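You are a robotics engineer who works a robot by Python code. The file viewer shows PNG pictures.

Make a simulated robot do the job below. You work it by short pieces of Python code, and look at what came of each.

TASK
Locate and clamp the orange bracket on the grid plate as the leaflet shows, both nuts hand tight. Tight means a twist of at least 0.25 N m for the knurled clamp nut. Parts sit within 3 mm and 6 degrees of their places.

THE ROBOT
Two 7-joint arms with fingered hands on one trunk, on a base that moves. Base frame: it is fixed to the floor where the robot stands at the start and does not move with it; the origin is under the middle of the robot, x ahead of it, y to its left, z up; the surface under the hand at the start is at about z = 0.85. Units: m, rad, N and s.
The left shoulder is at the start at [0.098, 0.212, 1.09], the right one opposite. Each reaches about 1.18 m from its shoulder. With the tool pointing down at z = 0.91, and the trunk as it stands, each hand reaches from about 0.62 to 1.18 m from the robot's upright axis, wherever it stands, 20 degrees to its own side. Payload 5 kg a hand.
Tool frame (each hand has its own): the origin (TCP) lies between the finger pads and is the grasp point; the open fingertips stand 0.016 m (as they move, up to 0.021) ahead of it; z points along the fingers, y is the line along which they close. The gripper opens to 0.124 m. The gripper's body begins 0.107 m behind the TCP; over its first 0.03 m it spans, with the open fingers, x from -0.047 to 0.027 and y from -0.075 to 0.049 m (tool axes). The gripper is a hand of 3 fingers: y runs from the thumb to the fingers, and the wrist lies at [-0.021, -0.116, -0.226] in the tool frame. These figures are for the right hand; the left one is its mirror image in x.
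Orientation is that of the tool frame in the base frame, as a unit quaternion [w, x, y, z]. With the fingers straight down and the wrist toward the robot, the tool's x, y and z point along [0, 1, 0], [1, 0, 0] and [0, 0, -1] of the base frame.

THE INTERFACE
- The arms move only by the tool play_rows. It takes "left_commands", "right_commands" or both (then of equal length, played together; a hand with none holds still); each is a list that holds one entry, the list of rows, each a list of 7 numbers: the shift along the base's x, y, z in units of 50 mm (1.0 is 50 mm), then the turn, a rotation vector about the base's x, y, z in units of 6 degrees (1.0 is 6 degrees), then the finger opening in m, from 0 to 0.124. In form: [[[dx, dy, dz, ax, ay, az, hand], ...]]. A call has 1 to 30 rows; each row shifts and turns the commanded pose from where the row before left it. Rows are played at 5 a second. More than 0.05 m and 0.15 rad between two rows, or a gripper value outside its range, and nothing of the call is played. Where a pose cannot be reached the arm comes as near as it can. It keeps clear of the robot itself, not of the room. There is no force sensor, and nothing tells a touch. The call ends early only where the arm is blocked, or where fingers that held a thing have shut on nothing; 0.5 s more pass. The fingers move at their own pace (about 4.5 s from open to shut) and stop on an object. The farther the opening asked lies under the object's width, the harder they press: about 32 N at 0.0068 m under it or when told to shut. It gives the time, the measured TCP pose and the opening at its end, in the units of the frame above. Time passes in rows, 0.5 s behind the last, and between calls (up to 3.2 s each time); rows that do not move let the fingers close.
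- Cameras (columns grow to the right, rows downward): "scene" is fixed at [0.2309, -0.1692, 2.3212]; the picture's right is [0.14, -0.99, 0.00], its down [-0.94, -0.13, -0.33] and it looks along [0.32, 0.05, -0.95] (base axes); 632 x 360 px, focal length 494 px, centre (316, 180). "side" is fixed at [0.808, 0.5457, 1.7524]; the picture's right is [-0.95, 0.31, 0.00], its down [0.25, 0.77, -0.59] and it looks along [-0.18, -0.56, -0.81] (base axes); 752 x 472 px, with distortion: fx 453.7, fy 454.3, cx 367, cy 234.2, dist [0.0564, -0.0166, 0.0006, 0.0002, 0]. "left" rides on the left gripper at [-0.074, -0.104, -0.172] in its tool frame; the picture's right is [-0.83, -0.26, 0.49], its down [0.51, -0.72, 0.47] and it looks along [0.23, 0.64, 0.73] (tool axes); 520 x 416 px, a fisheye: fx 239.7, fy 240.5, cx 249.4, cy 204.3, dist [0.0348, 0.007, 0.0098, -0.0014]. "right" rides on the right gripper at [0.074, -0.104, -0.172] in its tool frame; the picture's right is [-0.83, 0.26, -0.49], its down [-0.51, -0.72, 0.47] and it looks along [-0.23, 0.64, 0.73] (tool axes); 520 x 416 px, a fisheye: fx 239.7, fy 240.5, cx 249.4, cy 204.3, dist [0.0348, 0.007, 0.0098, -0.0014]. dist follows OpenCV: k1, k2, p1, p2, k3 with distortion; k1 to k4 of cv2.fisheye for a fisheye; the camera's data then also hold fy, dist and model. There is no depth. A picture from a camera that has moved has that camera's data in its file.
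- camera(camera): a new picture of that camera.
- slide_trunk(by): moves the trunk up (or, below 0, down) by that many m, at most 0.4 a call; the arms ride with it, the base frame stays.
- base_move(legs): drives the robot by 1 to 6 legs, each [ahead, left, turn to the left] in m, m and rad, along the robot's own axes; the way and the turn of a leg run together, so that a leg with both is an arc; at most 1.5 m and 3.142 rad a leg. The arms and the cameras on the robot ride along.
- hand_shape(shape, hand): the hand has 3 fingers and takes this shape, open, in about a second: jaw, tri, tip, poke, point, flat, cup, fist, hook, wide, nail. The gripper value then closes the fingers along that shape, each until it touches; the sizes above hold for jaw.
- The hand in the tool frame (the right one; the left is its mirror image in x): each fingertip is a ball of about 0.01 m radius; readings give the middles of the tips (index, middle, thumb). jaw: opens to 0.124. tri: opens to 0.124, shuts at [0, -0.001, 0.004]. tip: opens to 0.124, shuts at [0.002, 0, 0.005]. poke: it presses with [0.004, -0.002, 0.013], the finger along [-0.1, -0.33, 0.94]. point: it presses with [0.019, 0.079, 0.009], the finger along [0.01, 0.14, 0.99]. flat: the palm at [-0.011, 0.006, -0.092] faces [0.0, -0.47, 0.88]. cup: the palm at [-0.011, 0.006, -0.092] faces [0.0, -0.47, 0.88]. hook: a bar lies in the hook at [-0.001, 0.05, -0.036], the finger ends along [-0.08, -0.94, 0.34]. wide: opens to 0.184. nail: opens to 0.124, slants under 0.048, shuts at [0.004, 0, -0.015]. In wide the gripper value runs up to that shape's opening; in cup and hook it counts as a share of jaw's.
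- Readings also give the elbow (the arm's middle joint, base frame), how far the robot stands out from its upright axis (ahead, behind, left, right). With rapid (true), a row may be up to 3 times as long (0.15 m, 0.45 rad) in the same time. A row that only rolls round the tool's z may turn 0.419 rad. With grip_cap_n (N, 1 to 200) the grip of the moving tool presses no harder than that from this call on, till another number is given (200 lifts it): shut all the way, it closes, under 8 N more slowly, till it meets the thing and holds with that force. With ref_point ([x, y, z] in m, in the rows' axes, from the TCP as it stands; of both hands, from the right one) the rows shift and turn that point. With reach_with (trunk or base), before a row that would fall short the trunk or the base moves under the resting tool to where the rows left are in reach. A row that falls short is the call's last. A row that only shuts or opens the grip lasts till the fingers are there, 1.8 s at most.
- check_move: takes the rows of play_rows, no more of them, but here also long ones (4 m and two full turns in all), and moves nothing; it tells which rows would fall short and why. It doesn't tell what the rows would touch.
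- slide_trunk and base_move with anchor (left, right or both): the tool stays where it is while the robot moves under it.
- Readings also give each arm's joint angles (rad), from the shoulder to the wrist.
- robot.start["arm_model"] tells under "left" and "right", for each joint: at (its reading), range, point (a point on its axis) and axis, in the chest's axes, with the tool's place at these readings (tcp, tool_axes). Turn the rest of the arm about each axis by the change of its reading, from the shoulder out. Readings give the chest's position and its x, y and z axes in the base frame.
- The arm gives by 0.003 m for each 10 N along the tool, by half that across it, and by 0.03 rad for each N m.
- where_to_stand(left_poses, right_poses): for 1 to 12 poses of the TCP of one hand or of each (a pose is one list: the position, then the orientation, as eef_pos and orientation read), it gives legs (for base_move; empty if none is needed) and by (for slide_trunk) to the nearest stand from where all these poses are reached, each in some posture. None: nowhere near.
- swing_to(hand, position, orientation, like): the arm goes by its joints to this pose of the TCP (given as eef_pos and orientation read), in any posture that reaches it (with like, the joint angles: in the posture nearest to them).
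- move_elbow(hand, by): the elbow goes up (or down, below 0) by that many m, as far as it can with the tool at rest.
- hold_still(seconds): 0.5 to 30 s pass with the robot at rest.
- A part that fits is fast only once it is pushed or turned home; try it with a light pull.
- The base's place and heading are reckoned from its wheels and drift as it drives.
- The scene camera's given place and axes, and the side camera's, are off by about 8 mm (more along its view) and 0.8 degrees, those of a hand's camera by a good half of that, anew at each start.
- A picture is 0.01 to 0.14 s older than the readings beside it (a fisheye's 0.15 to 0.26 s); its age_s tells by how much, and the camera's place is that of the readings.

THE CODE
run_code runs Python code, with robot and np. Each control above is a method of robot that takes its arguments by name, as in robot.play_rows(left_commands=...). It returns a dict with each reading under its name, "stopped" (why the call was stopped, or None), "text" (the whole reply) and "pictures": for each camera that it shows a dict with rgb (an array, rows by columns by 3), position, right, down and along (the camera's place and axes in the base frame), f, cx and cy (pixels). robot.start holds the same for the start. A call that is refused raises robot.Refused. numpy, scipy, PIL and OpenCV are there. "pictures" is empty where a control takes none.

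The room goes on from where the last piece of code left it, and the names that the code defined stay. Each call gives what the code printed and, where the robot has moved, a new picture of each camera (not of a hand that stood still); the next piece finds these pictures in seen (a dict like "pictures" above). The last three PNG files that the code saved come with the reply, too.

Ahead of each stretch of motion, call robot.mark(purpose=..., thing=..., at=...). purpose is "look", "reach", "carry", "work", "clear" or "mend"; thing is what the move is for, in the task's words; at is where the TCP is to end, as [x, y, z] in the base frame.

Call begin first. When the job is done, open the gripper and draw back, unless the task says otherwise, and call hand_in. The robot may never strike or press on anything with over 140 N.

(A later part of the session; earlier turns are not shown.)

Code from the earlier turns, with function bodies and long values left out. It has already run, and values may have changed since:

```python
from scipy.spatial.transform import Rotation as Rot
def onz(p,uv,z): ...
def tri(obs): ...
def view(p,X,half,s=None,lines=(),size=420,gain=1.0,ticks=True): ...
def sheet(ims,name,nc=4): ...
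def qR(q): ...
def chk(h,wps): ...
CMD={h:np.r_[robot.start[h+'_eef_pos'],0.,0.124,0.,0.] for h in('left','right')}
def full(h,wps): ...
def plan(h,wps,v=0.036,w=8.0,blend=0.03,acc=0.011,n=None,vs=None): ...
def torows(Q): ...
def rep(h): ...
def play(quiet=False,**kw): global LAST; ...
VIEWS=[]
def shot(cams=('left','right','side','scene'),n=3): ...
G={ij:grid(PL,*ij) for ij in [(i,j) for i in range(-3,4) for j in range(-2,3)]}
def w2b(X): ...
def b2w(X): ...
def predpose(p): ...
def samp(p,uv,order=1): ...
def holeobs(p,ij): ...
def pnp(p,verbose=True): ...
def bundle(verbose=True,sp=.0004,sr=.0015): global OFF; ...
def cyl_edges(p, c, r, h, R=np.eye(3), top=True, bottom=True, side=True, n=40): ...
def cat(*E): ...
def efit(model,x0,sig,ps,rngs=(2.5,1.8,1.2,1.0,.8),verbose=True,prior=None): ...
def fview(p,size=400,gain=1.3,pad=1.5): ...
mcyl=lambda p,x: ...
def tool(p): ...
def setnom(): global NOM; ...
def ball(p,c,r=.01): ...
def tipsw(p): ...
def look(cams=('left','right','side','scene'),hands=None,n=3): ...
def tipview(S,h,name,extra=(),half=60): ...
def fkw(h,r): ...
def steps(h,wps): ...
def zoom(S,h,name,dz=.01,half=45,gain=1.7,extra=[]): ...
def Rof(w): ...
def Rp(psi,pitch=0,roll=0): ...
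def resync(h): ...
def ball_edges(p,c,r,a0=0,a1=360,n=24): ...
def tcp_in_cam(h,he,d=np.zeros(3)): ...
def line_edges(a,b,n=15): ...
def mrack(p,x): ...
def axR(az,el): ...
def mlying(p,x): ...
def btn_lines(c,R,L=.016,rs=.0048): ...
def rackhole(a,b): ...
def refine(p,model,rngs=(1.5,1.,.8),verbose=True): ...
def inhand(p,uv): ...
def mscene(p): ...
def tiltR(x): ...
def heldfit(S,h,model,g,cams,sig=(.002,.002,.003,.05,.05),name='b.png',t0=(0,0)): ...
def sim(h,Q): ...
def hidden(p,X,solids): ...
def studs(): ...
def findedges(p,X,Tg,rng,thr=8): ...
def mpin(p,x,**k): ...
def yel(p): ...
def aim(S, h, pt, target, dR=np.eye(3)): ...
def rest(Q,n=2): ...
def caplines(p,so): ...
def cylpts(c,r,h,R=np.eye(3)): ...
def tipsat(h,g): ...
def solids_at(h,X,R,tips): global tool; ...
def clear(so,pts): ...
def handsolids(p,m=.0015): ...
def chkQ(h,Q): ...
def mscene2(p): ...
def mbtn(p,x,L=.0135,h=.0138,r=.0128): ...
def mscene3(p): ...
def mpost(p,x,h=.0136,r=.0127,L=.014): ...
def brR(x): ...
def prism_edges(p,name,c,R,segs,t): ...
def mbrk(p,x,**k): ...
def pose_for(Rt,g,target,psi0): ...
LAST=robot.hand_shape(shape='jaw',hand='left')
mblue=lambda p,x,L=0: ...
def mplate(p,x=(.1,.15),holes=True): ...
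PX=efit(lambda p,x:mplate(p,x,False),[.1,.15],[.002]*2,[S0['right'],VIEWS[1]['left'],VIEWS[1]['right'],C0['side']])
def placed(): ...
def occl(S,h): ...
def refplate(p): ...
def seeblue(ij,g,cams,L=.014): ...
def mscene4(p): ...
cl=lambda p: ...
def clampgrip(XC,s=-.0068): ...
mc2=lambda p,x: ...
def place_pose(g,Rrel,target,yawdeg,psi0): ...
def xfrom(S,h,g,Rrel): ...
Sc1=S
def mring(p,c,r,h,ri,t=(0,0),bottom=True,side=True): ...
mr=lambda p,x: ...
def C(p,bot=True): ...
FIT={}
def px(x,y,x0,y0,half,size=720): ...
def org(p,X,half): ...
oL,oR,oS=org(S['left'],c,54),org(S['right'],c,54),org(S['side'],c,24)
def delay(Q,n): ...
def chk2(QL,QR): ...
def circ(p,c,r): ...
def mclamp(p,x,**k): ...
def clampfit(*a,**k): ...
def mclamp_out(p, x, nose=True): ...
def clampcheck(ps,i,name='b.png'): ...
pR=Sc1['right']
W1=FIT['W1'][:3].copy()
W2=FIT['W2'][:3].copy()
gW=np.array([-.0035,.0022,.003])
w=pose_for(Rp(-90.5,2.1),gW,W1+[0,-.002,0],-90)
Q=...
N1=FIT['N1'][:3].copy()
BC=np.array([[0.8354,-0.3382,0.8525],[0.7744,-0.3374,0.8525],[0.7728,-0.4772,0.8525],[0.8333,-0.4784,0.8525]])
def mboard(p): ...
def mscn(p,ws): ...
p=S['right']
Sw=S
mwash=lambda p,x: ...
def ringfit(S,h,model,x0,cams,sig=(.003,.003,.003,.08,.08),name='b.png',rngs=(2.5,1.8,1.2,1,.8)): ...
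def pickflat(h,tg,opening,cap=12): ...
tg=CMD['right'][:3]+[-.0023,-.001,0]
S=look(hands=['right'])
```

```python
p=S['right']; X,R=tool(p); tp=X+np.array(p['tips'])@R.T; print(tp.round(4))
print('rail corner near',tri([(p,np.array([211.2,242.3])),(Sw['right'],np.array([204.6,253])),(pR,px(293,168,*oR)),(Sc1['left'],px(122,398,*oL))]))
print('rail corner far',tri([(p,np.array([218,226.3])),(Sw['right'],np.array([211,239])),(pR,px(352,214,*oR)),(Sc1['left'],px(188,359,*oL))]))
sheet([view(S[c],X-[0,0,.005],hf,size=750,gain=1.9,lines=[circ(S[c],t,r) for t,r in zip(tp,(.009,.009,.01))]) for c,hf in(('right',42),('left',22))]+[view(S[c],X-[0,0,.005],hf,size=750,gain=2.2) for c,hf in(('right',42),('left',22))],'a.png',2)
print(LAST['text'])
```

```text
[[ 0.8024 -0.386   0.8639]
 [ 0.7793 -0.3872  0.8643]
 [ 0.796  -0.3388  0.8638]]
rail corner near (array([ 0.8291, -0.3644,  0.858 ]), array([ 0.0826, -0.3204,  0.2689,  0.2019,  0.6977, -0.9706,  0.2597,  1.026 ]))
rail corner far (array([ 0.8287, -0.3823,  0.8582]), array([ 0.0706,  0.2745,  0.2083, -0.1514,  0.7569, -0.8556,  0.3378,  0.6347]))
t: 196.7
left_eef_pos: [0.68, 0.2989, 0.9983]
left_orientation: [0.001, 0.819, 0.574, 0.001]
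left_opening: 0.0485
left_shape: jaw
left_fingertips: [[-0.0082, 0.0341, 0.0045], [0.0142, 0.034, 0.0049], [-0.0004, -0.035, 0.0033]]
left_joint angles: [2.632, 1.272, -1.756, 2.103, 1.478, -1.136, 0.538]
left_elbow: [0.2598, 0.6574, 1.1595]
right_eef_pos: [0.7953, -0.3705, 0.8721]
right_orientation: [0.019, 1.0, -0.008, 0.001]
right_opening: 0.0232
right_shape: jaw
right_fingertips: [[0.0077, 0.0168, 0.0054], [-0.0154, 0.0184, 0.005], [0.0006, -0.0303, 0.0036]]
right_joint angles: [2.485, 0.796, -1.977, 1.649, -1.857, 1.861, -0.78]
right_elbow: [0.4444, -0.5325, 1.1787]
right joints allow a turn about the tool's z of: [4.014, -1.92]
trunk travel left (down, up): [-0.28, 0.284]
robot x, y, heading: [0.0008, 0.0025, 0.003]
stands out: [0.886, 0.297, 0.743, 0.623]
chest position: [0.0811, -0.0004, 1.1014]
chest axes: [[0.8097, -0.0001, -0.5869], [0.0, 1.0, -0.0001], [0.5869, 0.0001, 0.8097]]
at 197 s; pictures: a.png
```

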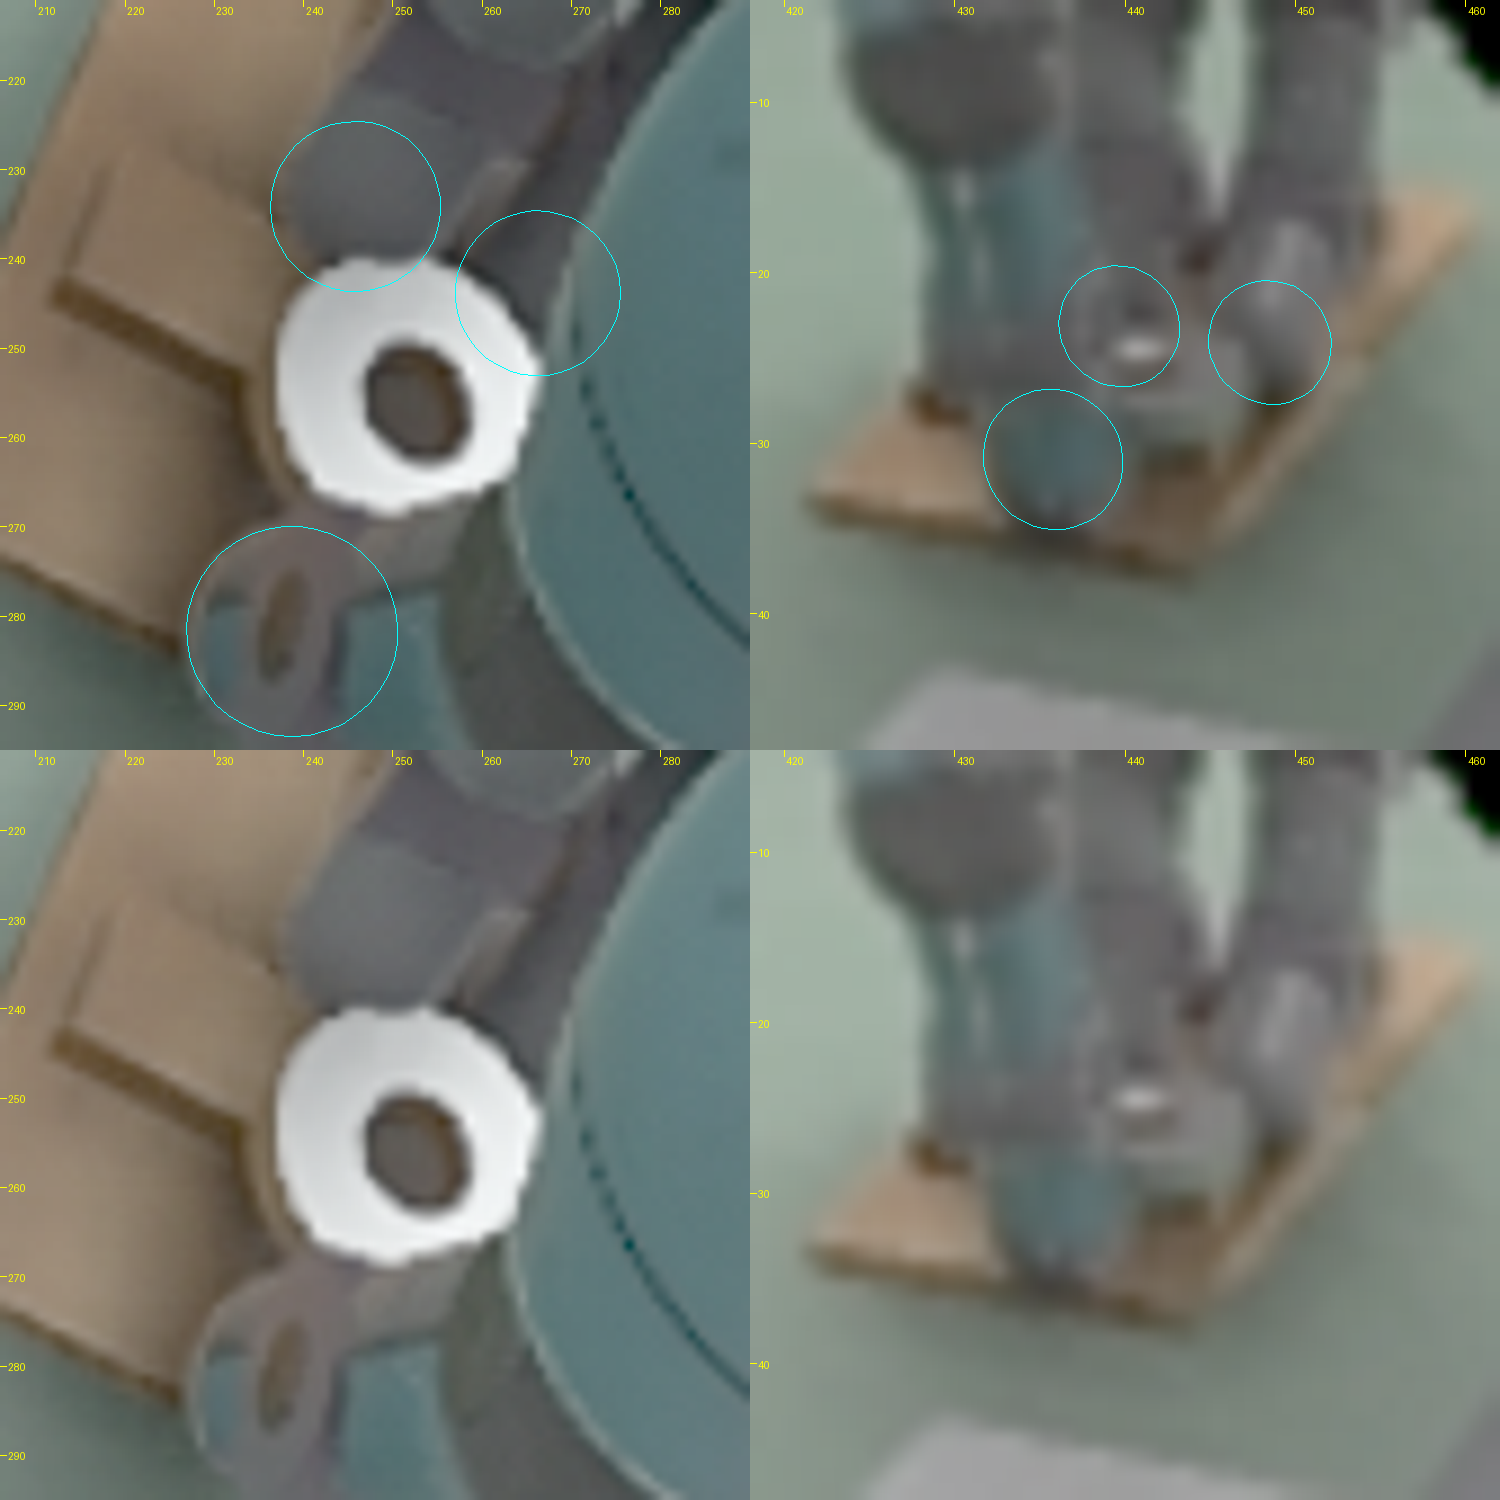

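```python
robot.mark(purpose='mend',thing='washer',at=[0.7942,-0.3725,0.8717])
Q=steps('right',[(None,None,None,None,0.036),(None,None,0.875),(0.7942,-0.3725,0.875),(None,None,0.8735),(None,None,0.8717),(None,None,0.8717),(None,None,None,None,0)])
play(right=rest(Q,3))
S=look(hands=['right']); occl(S,'right'); refine(S['right'],lambda p:mscn(p,[]),rngs=(3,2,1.5,1,.8)); zoom(S,'right','a.png',dz=.008,half=50)
x=ringfit(S,'right',mwash,[*(W1+[-.002,-.003,0]),0,0],['right'],sig=(.003,.003,.0006,.02,.02),rngs=(4,2.5,1.8,1.2,1,.8))
```

```text
rows 10 t 200.5
right cmd [  0.7942  -0.3725   0.8717 -90.5      0.       2.1      0.    ] err mm [ 0.3 -0.7  2.3] deg [ 0.04 -0.13 -0.19] open 0.0213 
  tips [[0.0085, 0.02, 0.0046], [-0.0158, 0.0202, 0.0053], [0.0, -0.0227, 0.0049]] q [ 2.48  0.8  -1.98  1.65 -1.86  1.86 -0.79] elbow [0.4431, -0.5364, 1.1762] chest [0.081, -0.0004, 1.1014]
right no plate
  tool W [ 0.7932 -0.3714  0.8711] minus cmd mm [-0.67  0.94  3.14] deg [-0.01 -0.22 -0.21]
refine [ 1.11  0.78 -0.41  1.28 -2.99  2.3 ] 111 / 121 tool [ 0.7951 -0.3706  0.8704] minus cmd [1.17 1.67 2.47]
fit [ 789.4  -372.56  866.38   -0.57   -4.25] +- [ 0.26  0.41  0.58 13.7  17.92] ['21/64']
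in tool [-5.66  1.85  4.07] tilt deg [-0.03 -0.24] axis in tool [ 0.004  0.036 -0.999] tips r,z [[23.0, 0.2], [21.0, -0.6], [25.1, -1.7]]
at 201 s; pictures: scene, side, a.png, b.png
```

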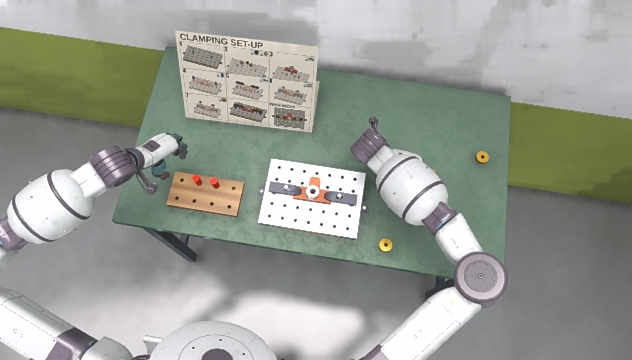

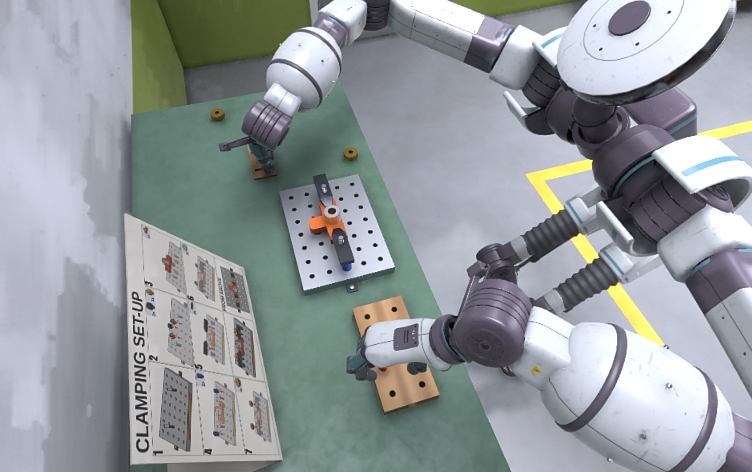

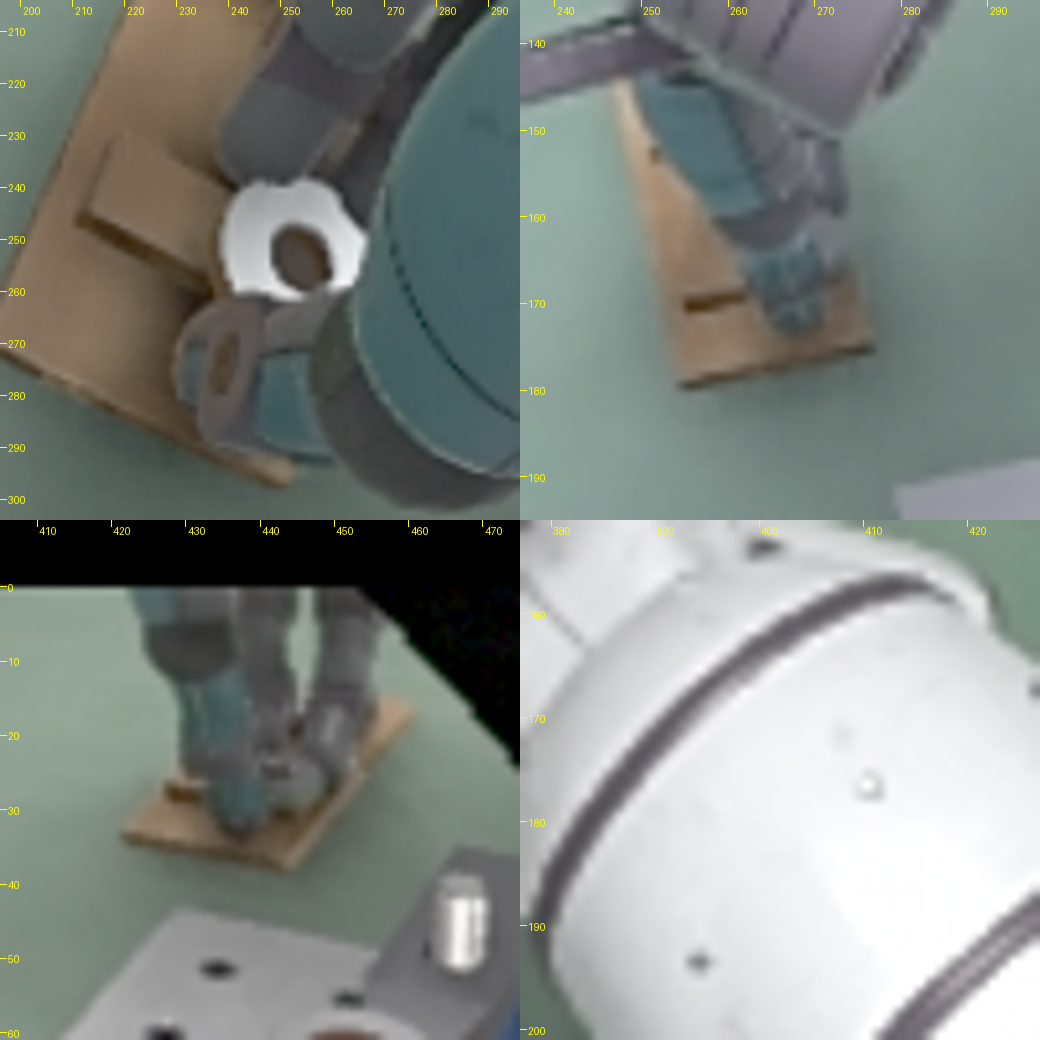

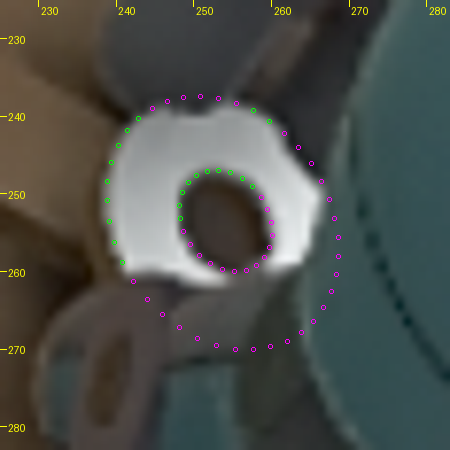

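```python
X,R=tool(S['right']); gW=R.T@(x[:3]-X); Sg=S
robot.mark(purpose='carry',thing='washer',at=[0.679,-0.02,0.935])
Q=steps('right',[(None,None,z) for z in (0.8732,0.8748,0.8765,0.8785,0.881)])
play(right=rest(Q,1))
S=look(hands=['right']); occl(S,'right'); refine(S['right'],lambda p:mscn(p,[]),rngs=(3,2,1.5,1,.8)); zoom(S,'right','a.png',dz=.008,half=50)
X,R=tool(S['right']); x=ringfit(S,'right',mwash,[*(X+R@gW),0,0],['right'],sig=(.003,.003,.001,.1,.1),rngs=(4,2.5,1.8,1.2,1,.8))
```

```text
rows 6 t 201.9
right cmd [  0.7942  -0.3725   0.881  -90.5      0.       2.1      0.    ] err mm [ 1.1 -0.2 -0.8] deg [ 0.04  0.1  -0.3 ] open 0.0212 
  tips [[0.0085, 0.02, 0.0046], [-0.0158, 0.0202, 0.0053], [-0.0001, -0.0233, 0.0044]] q [ 2.49  0.8  -1.97  1.65 -1.86  1.87 -0.79] elbow [0.4416, -0.5343, 1.1831] chest [0.0813, -0.0006, 1.1014]
right no plate
  tool W [ 0.7925 -0.3724  0.8784] minus cmd mm [-1.35 -0.13  1.18] deg [-0.14 -0.07 -0.28]
refine [ 1.42  1.17 -1.74  1.38 -4.29  1.9 ] 114 / 126 tool [ 0.7949 -0.3713  0.8763] minus cmd [ 1.03  1.02 -0.95]
fit [ 789.03 -372.79  871.92   -7.43   38.73] +- [ 0.41  0.66  0.94 35.68 44.52] ['21/64']
in tool [-5.88  1.41  4.41] tilt deg [-0.43  2.22] axis in tool [ 0.044  0.031 -0.999] tips r,z [[23.5, 1.0], [21.3, -0.8], [25.4, -0.5]]
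at 202 s; pictures: scene, right, side, a.png, b.png
```

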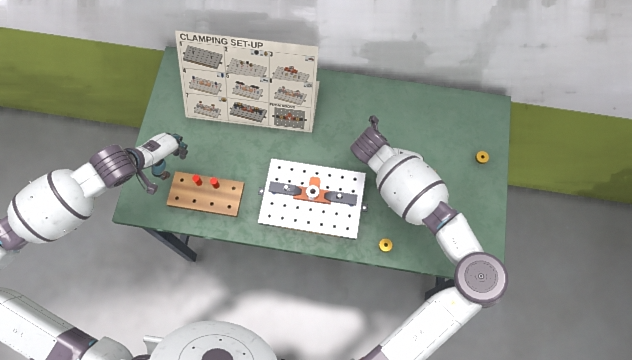

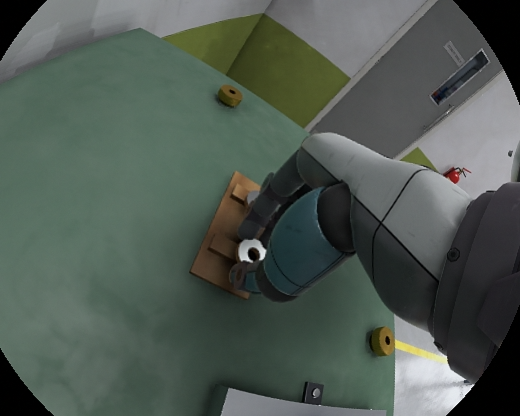

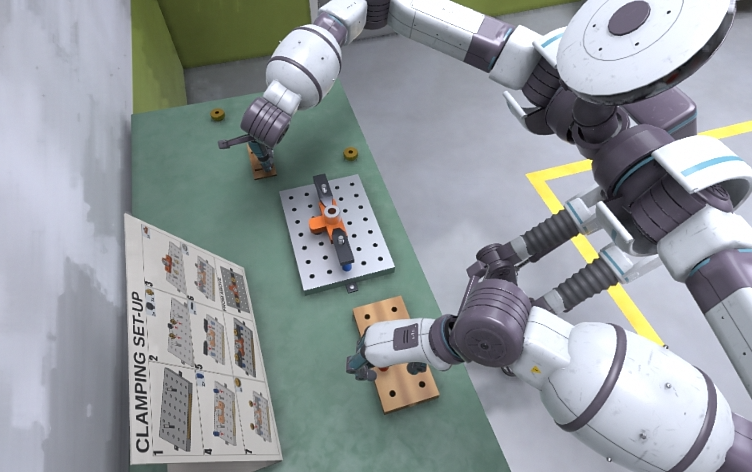

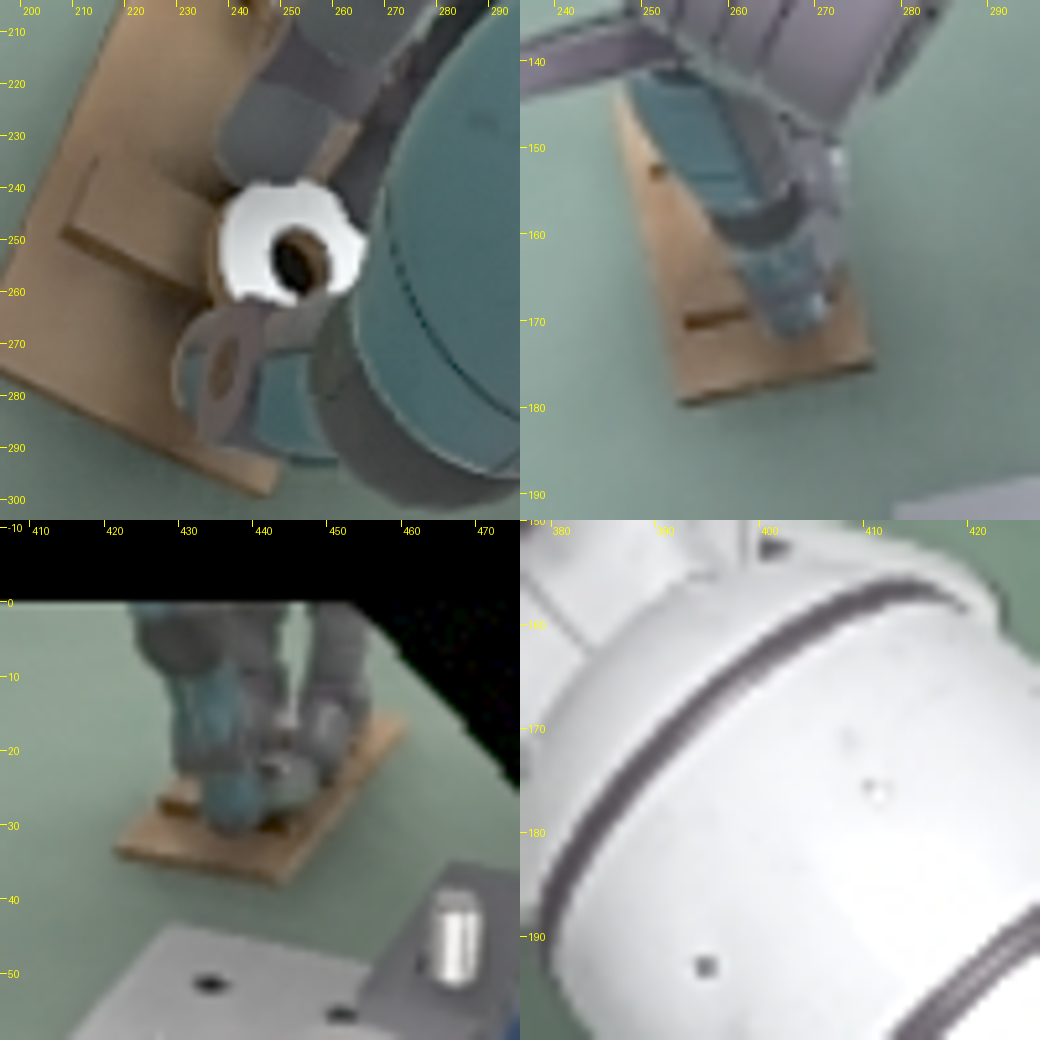

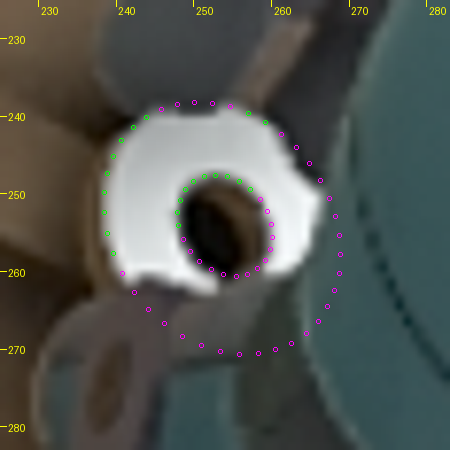

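```python
gW=R.T@(x[:3]-X); aW=np.array([.035,.033,-.999])
def upright(psi,a):
    # tool rotation with heading psi that makes the tool-frame axis a point up
    R0_=Rp(psi); v=R0_@(a/np.linalg.norm(a)); k=np.cross(v,[0,0,1.]); return Rot.from_rotvec(k).as_matrix()@R0_
w=pose_for(upright(-1,aW),gW,[*G[(2,0)][:2],0.9475],0); w[0]+=.0003; w[1]-=.0007; w[2]-=.001; print(w)
Q=plan('right',[(0.787,-0.355,0.965,-85),(w[0]+.008,w[1]-.022,0.978,w[3]-4,None,w[5],w[6]),w],v=.032,acc=.008,w=9,blend=[(.05,.06),(.06,.025)])
play(right=rest(Q,2))
S=look(); occl(S,'right'); zoom(S,'right','a.png',dz=.012,half=50)
X,R=tool(S['right']); x=ringfit(S,'right',mwash,[*(X+R@gW),0,0],['right','side','left']); print(G[(2,0)])
```

```text
[np.float64(0.6793771941845843), np.float64(-0.02046964256907087), np.float64(0.9548089550248046), np.float64(-1.0330895215345166), None, np.float64(1.8900770070487922), np.float64(2.0057642521895582)]
rows 21 t 206.4
right cmd [ 0.6794 -0.0205  0.9548 -1.0331  0.      1.8901  2.0058] err mm [ 0.6  0.1 -1.7] deg [-0.37 -0.03 -0.14] open 0.0207 
  tips [[0.0087, 0.0195, 0.0044], [-0.0158, 0.0202, 0.0053], [-0.0003, -0.0233, 0.0039]] q [ 2.59  0.66 -1.8   2.17 -2.    1.36 -1.52] elbow [0.4714, -0.4739, 1.2353] chest [0.0814, -0.0006, 1.1013]
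left holes 17 / 17 rad 5.26 med px 0.05 d mm [-0.09  0.18 -0.9 ] mrad [ 0.6 -1.5 -1.5]
  tool W [0.6799 0.2998 0.9948] minus cmd mm [ 0.38 -0.37 -1.49] deg [-0.07 -0.15  0.18]
right holes 15 / 15 rad 5.8 med px 0.052 d mm [ 1.1   1.99 -1.79] mrad [0.8 7.  6.2]
  tool W [ 0.679  -0.0197  0.9505] minus cmd mm [-0.02  0.64 -0.59] deg [-0.28 -0.39 -0.67]
fit [679.58 -24.78 947.24  44.02  22.22] +- [ 0.15  0.18  0.19  8.08 11.93] ['13/64', '35/64', '35/64']
in tool [-5.2   0.62  3.11] tilt deg [2.52 1.27] axis in tool [-0.013  0.063 -0.998] tips r,z [[23.5, -0.3], [22.4, -0.8], [24.3, -2.4]]
[ 0.6801 -0.0253  0.872 ]
at 206 s; pictures: scene, right, side, a.png, b.png
```

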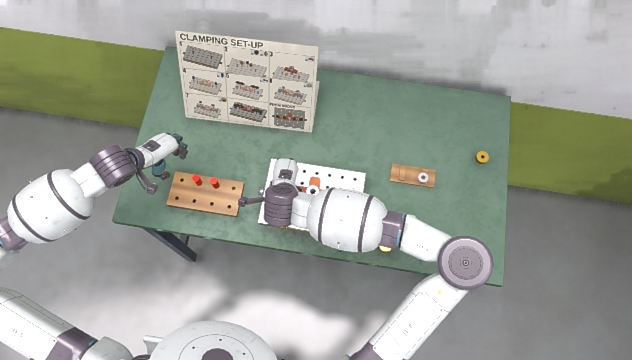

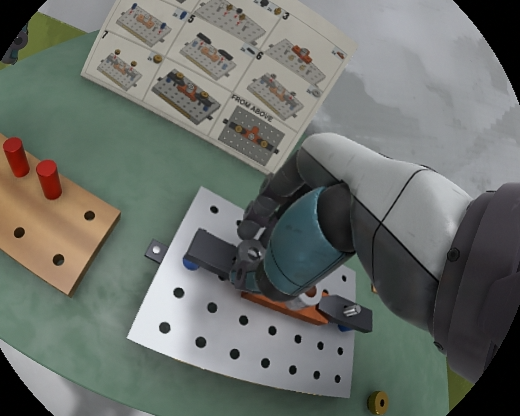

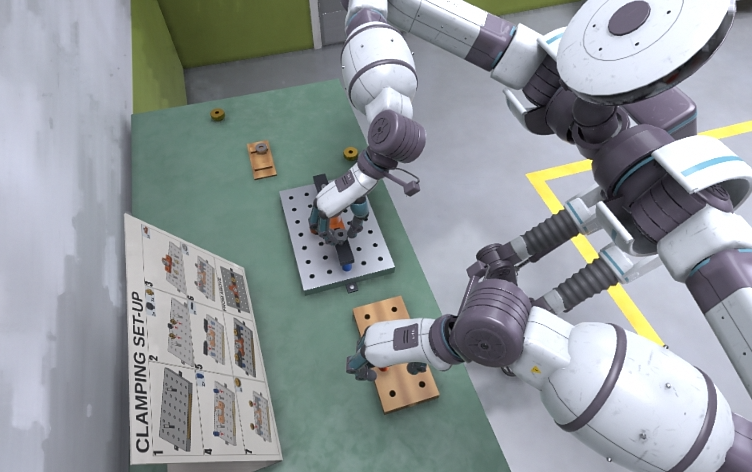

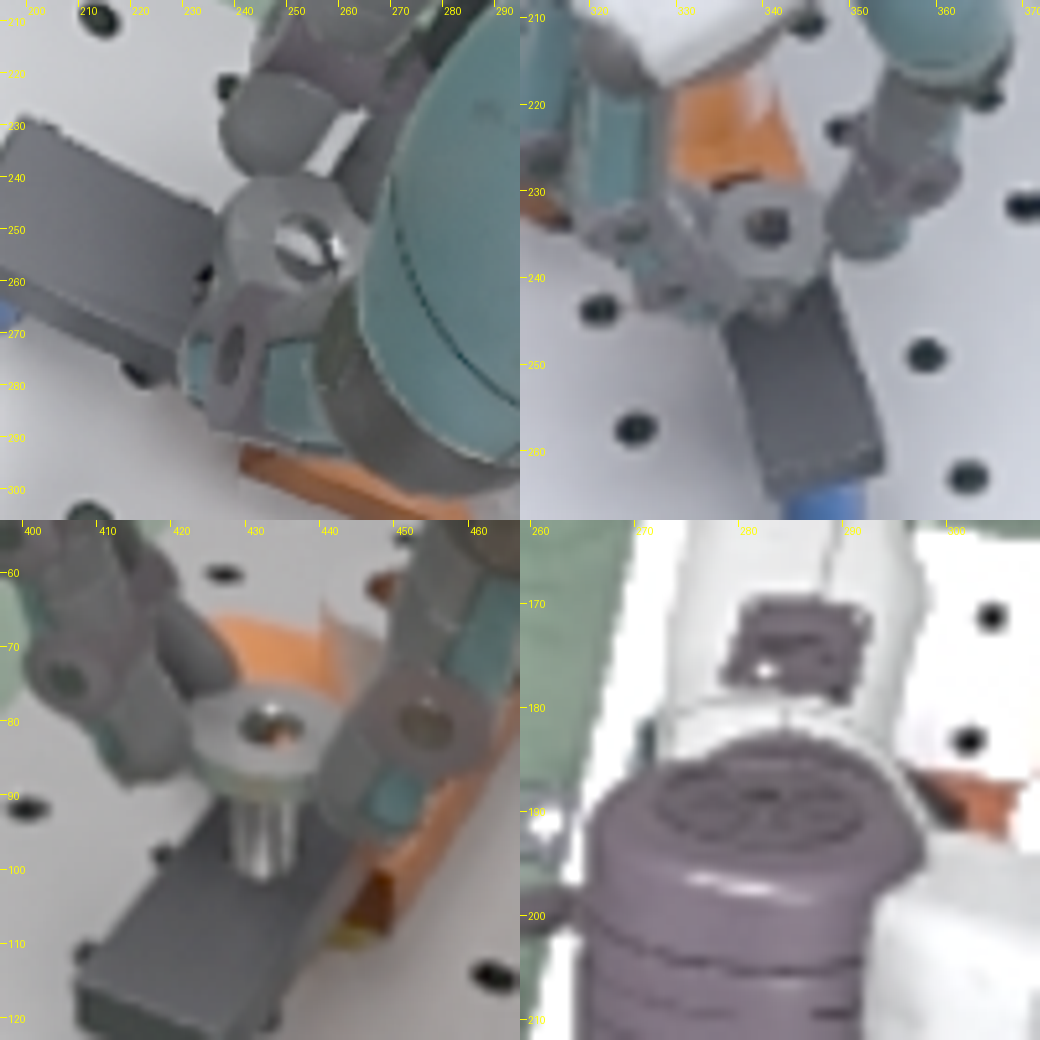

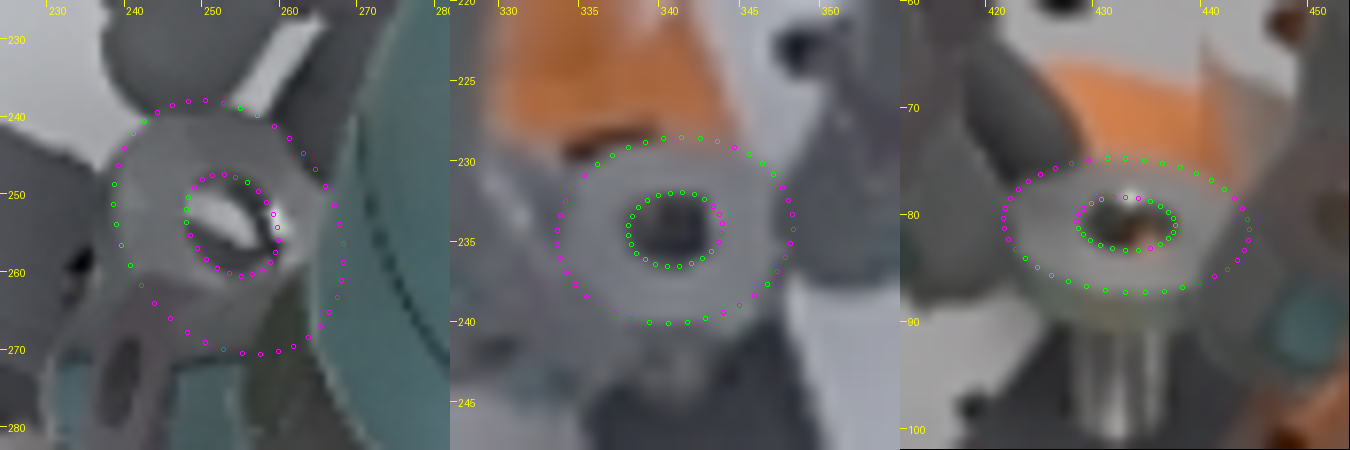

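```python
xw=x.copy(); Sw1=S
mstud=lambda p,x:cyl_edges(p,x[:3],x[3],.014,bottom=False,side=True,n=24)
ST={}; ims=[]
for i in(2,-2):
    ps=[cl(Sw['left']),cl(Sg['left']),cl(Sw['side']),cl(Sg['side'])]+[cl(VIEWS[k]['left']) for k in range(len(VIEWS)) if 'left' in VIEWS[k] and np.allclose(VIEWS[k]['left']['cmd'][:3],[0.6795,0.0093,0.8996],atol=.0003)][-1:]
    ST[i]=efit(mstud,[*G[(i,0)][:2],.934,.006],[.002,.002,.003,.001],ps,rngs=(2,1.5,1.2,1,.8)); print(i,((ST[i][:2]-G[(i,0)][:2])*1e3).round(2)); ims+=[fview(p,360,1.4,1.6) for p in (ps[0],ps[2],ps[-1])]
sheet(ims,'a.png',3)
ax=lambda c,z0,z1:np.array([[c[0],c[1],z0],[c[0],c[1],z1]])
view(S['left'],xw[:3]-[0,0,.01],20,size=800,gain=1.5,lines=[ax(ST[2],.918,.95),(xw[None,:3],(255,0,0))]).save('b.png')
```

```text
fit [680.35 -25.3  933.46   5.77] +- [0.09 0.08 0.11 0.06] ['30/34', '30/34', '27/34', '27/34', '24/34']
2 [0.2  0.04]
fit [ 677.81 -184.8   933.81    5.67] +- [0.15 0.26 0.21 0.08] ['25/34', '25/34', '29/34', '28/34', '23/34']
-2 [0.05 0.53]
at 206 s; pictures: a.png, b.png
```

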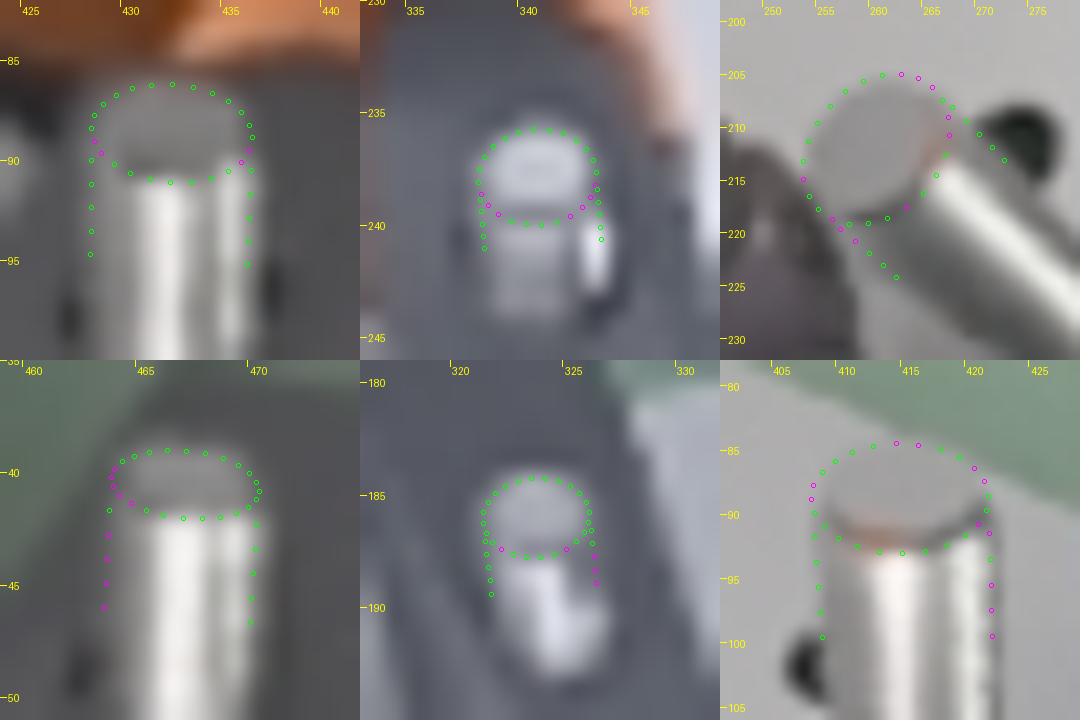

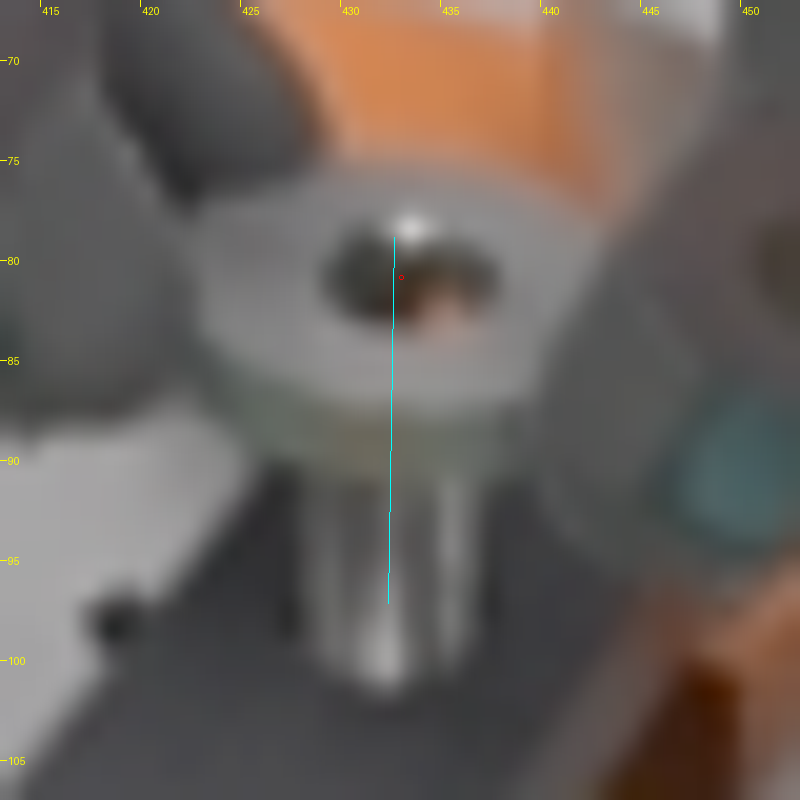

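```python
X,R=tool(S['right']); gW=R.T@(xw[:3]-X)
pt=xw[:3]-.004*tiltR(xw[3:5])[:,2]+[-.0002,0,0]
w=aim(S,'right',pt,[*ST[2][:2],0.9400],tiltR(-.5*xw[3:5])); print(w); zoffW=w[2]-.944
Q=steps('right',[w,(None,None,w[2]-.002),(None,None,w[2]-.004),(None,None,w[2]-.006)])
play(right=rest(Q,2))
S=look(); occl(S,'right'); zoom(S,'right','a.png',dz=.008,half=45)
X,R=tool(S['right']); x=ringfit(S,'right',mwash,[*(X+R@gW),0,0],['right','side','left'])
```

```text
[np.float64(0.680357209958311), np.float64(-0.021006520717529537), np.float64(0.9514490988896129), np.float64(-0.9846510862545413), None, np.float64(2.5488199264531053), np.float64(0.7550678680989021)]
rows 6 t 207.7
right cmd [ 0.6804 -0.021   0.9454 -0.9847  0.      2.5488  0.7551] err mm [ 0.9 -2.3 -0. ] deg [ 0.08 -0.04 -0.17] open 0.0206 
  tips [[0.0087, 0.0195, 0.0044], [-0.0158, 0.0202, 0.0053], [-0.0003, -0.0233, 0.0039]] q [ 2.58  0.65 -1.82  2.17 -2.03  1.37 -1.52] elbow [0.4744, -0.4767, 1.2341] chest [0.0813, -0.0006, 1.1013]
left holes 18 / 18 rad 5.24 med px 0.058 d mm [ 0.03  0.09 -0.9 ] mrad [ 0.5 -1.2 -1.4]
  tool W [0.6799 0.2997 0.9947] minus cmd mm [ 0.37 -0.46 -1.52] deg [-0.07 -0.14  0.18]
right holes 15 / 15 rad 5.75 med px 0.057 d mm [-0.32  2.5  -1.98] mrad [3.4 4.2 2.2]
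  tool W [ 0.6803 -0.0197  0.9422] minus cmd mm [0.35 1.13 0.53] deg [ 0.05 -0.37 -0.15]
fit [680.75 -25.04 939.18   4.36  -2.67] +- [ 0.14  0.21  0.21  8.82 13.83] ['14/64', '41/64', '41/64']
in tool [-5.37  0.37  3.  ] tilt deg [ 0.25 -0.15] axis in tool [ 0.01   0.048 -0.999] tips r,z [[23.8, -0.3], [22.5, -1.4], [24.1, -2.0]]
at 208 s; pictures: scene, right, side, a.png, b.png
```

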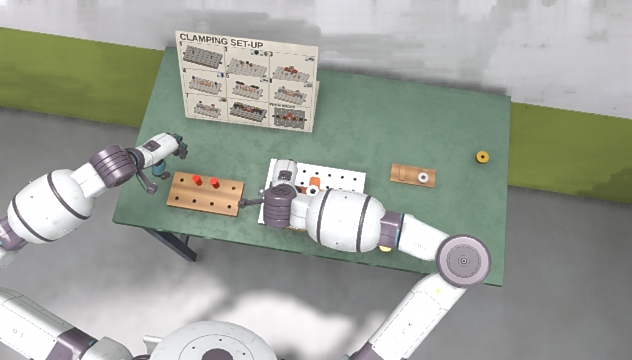

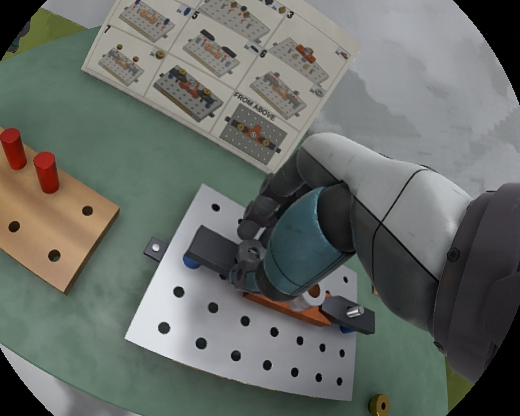

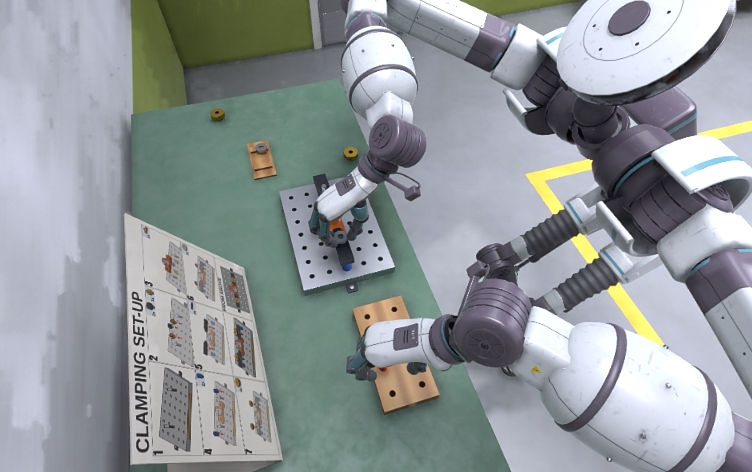

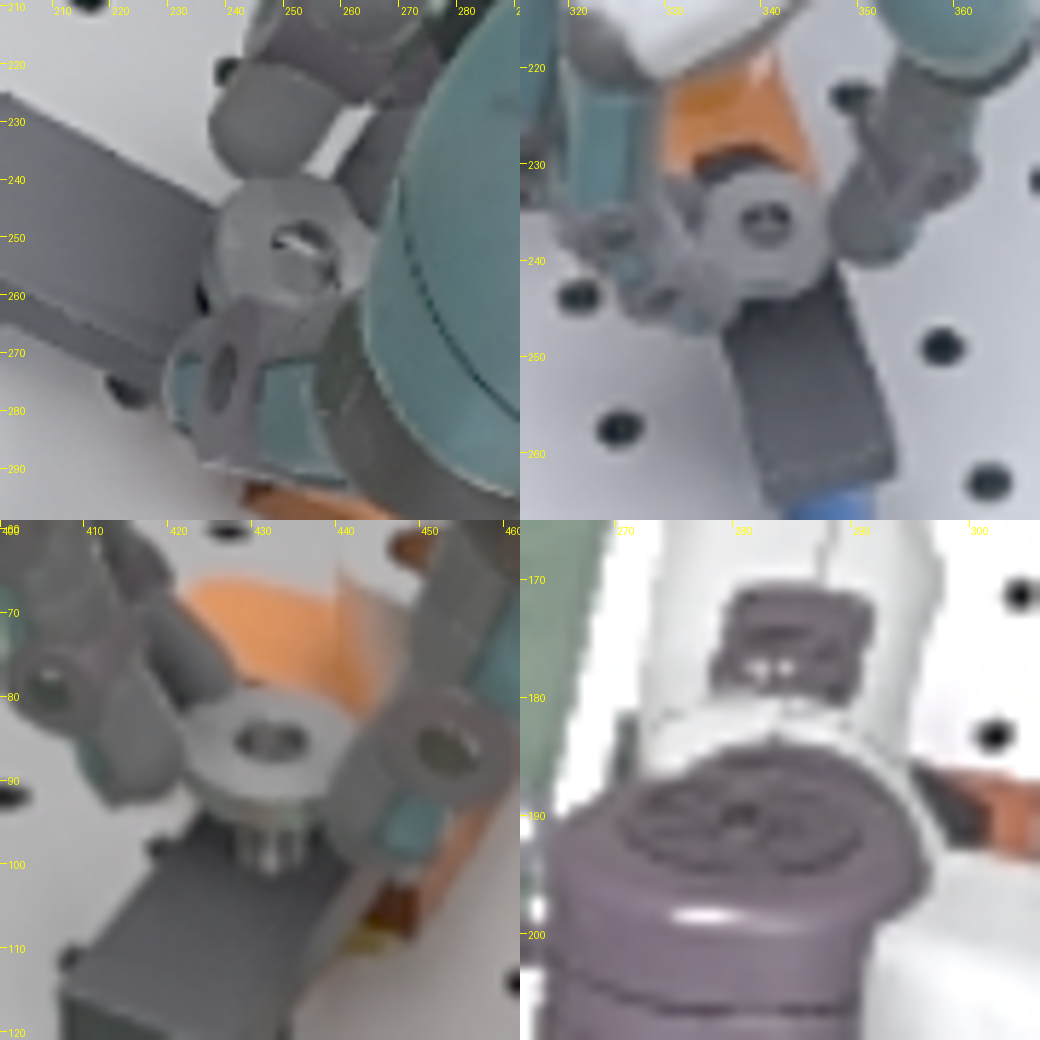

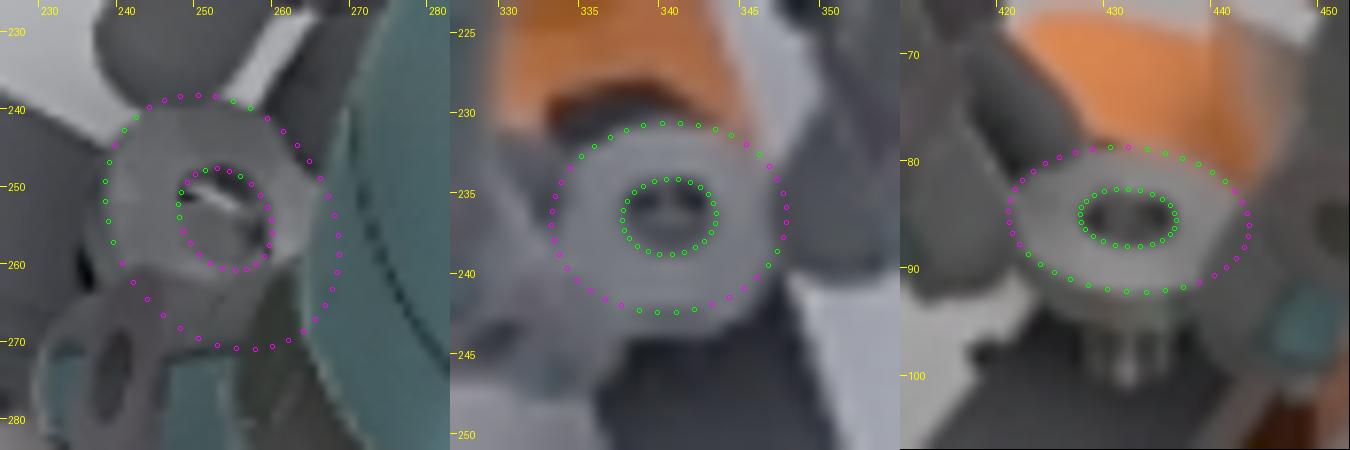

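```python
c=CMD['right']
Q=steps('right',[(c[0]-.0004,c[1]-.0003,c[2]+.0002),(None,None,c[2]-.001),(None,None,c[2]-.002)])
play(right=rest(Q,2))
S=look(); occl(S,'right'); zoom(S,'right','a.png',dz=.008,half=45)
X,R=tool(S['right']); x=ringfit(S,'right',mwash,[*(X+R@gW),0,0],['right','side','left'])
```

```text
rows 5 t 208.7
right cmd [ 0.68   -0.0213  0.9434 -0.9847  0.      2.5488  0.7551] err mm [-0.2  0.7 -1.1] deg [ 0.08 -0.04 -0.17] open 0.0206 
  tips [[0.0087, 0.0195, 0.0044], [-0.0158, 0.0202, 0.0053], [-0.0003, -0.0233, 0.0039]] q [ 2.58  0.65 -1.82  2.18 -2.03  1.37 -1.51] elbow [0.4762, -0.4738, 1.2299] chest [0.0813, -0.0006, 1.1013]
left holes 18 / 18 rad 5.29 med px 0.048 d mm [ 0.21 -0.02 -0.96] mrad [ 0.2 -1.4 -1.4]
  tool W [0.6801 0.2997 0.9947] minus cmd mm [ 0.5 -0.5 -1.6] deg [-0.05 -0.13  0.2 ]
right holes 15 / 15 rad 5.74 med px 0.058 d mm [ 0.52  1.94 -1.39] mrad [ 3.4  4.  -0.6]
  tool W [ 0.6796 -0.0198  0.9389] minus cmd mm [-0.    1.3  -0.82] deg [ 0.03 -0.34 -0.16]
fit [680.1  -25.06 935.89   2.88   8.94] +- [ 0.17  0.19  0.21  8.73 15.68] ['18/64', '40/64', '36/64']
in tool [-5.25  0.48  2.96] tilt deg [0.17 0.51] axis in tool [ 0.011  0.059 -0.998] tips r,z [[23.6, -0.2], [22.4, -1.3], [24.2, -2.3]]
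at 209 s; pictures: scene, side, a.png, b.png
```

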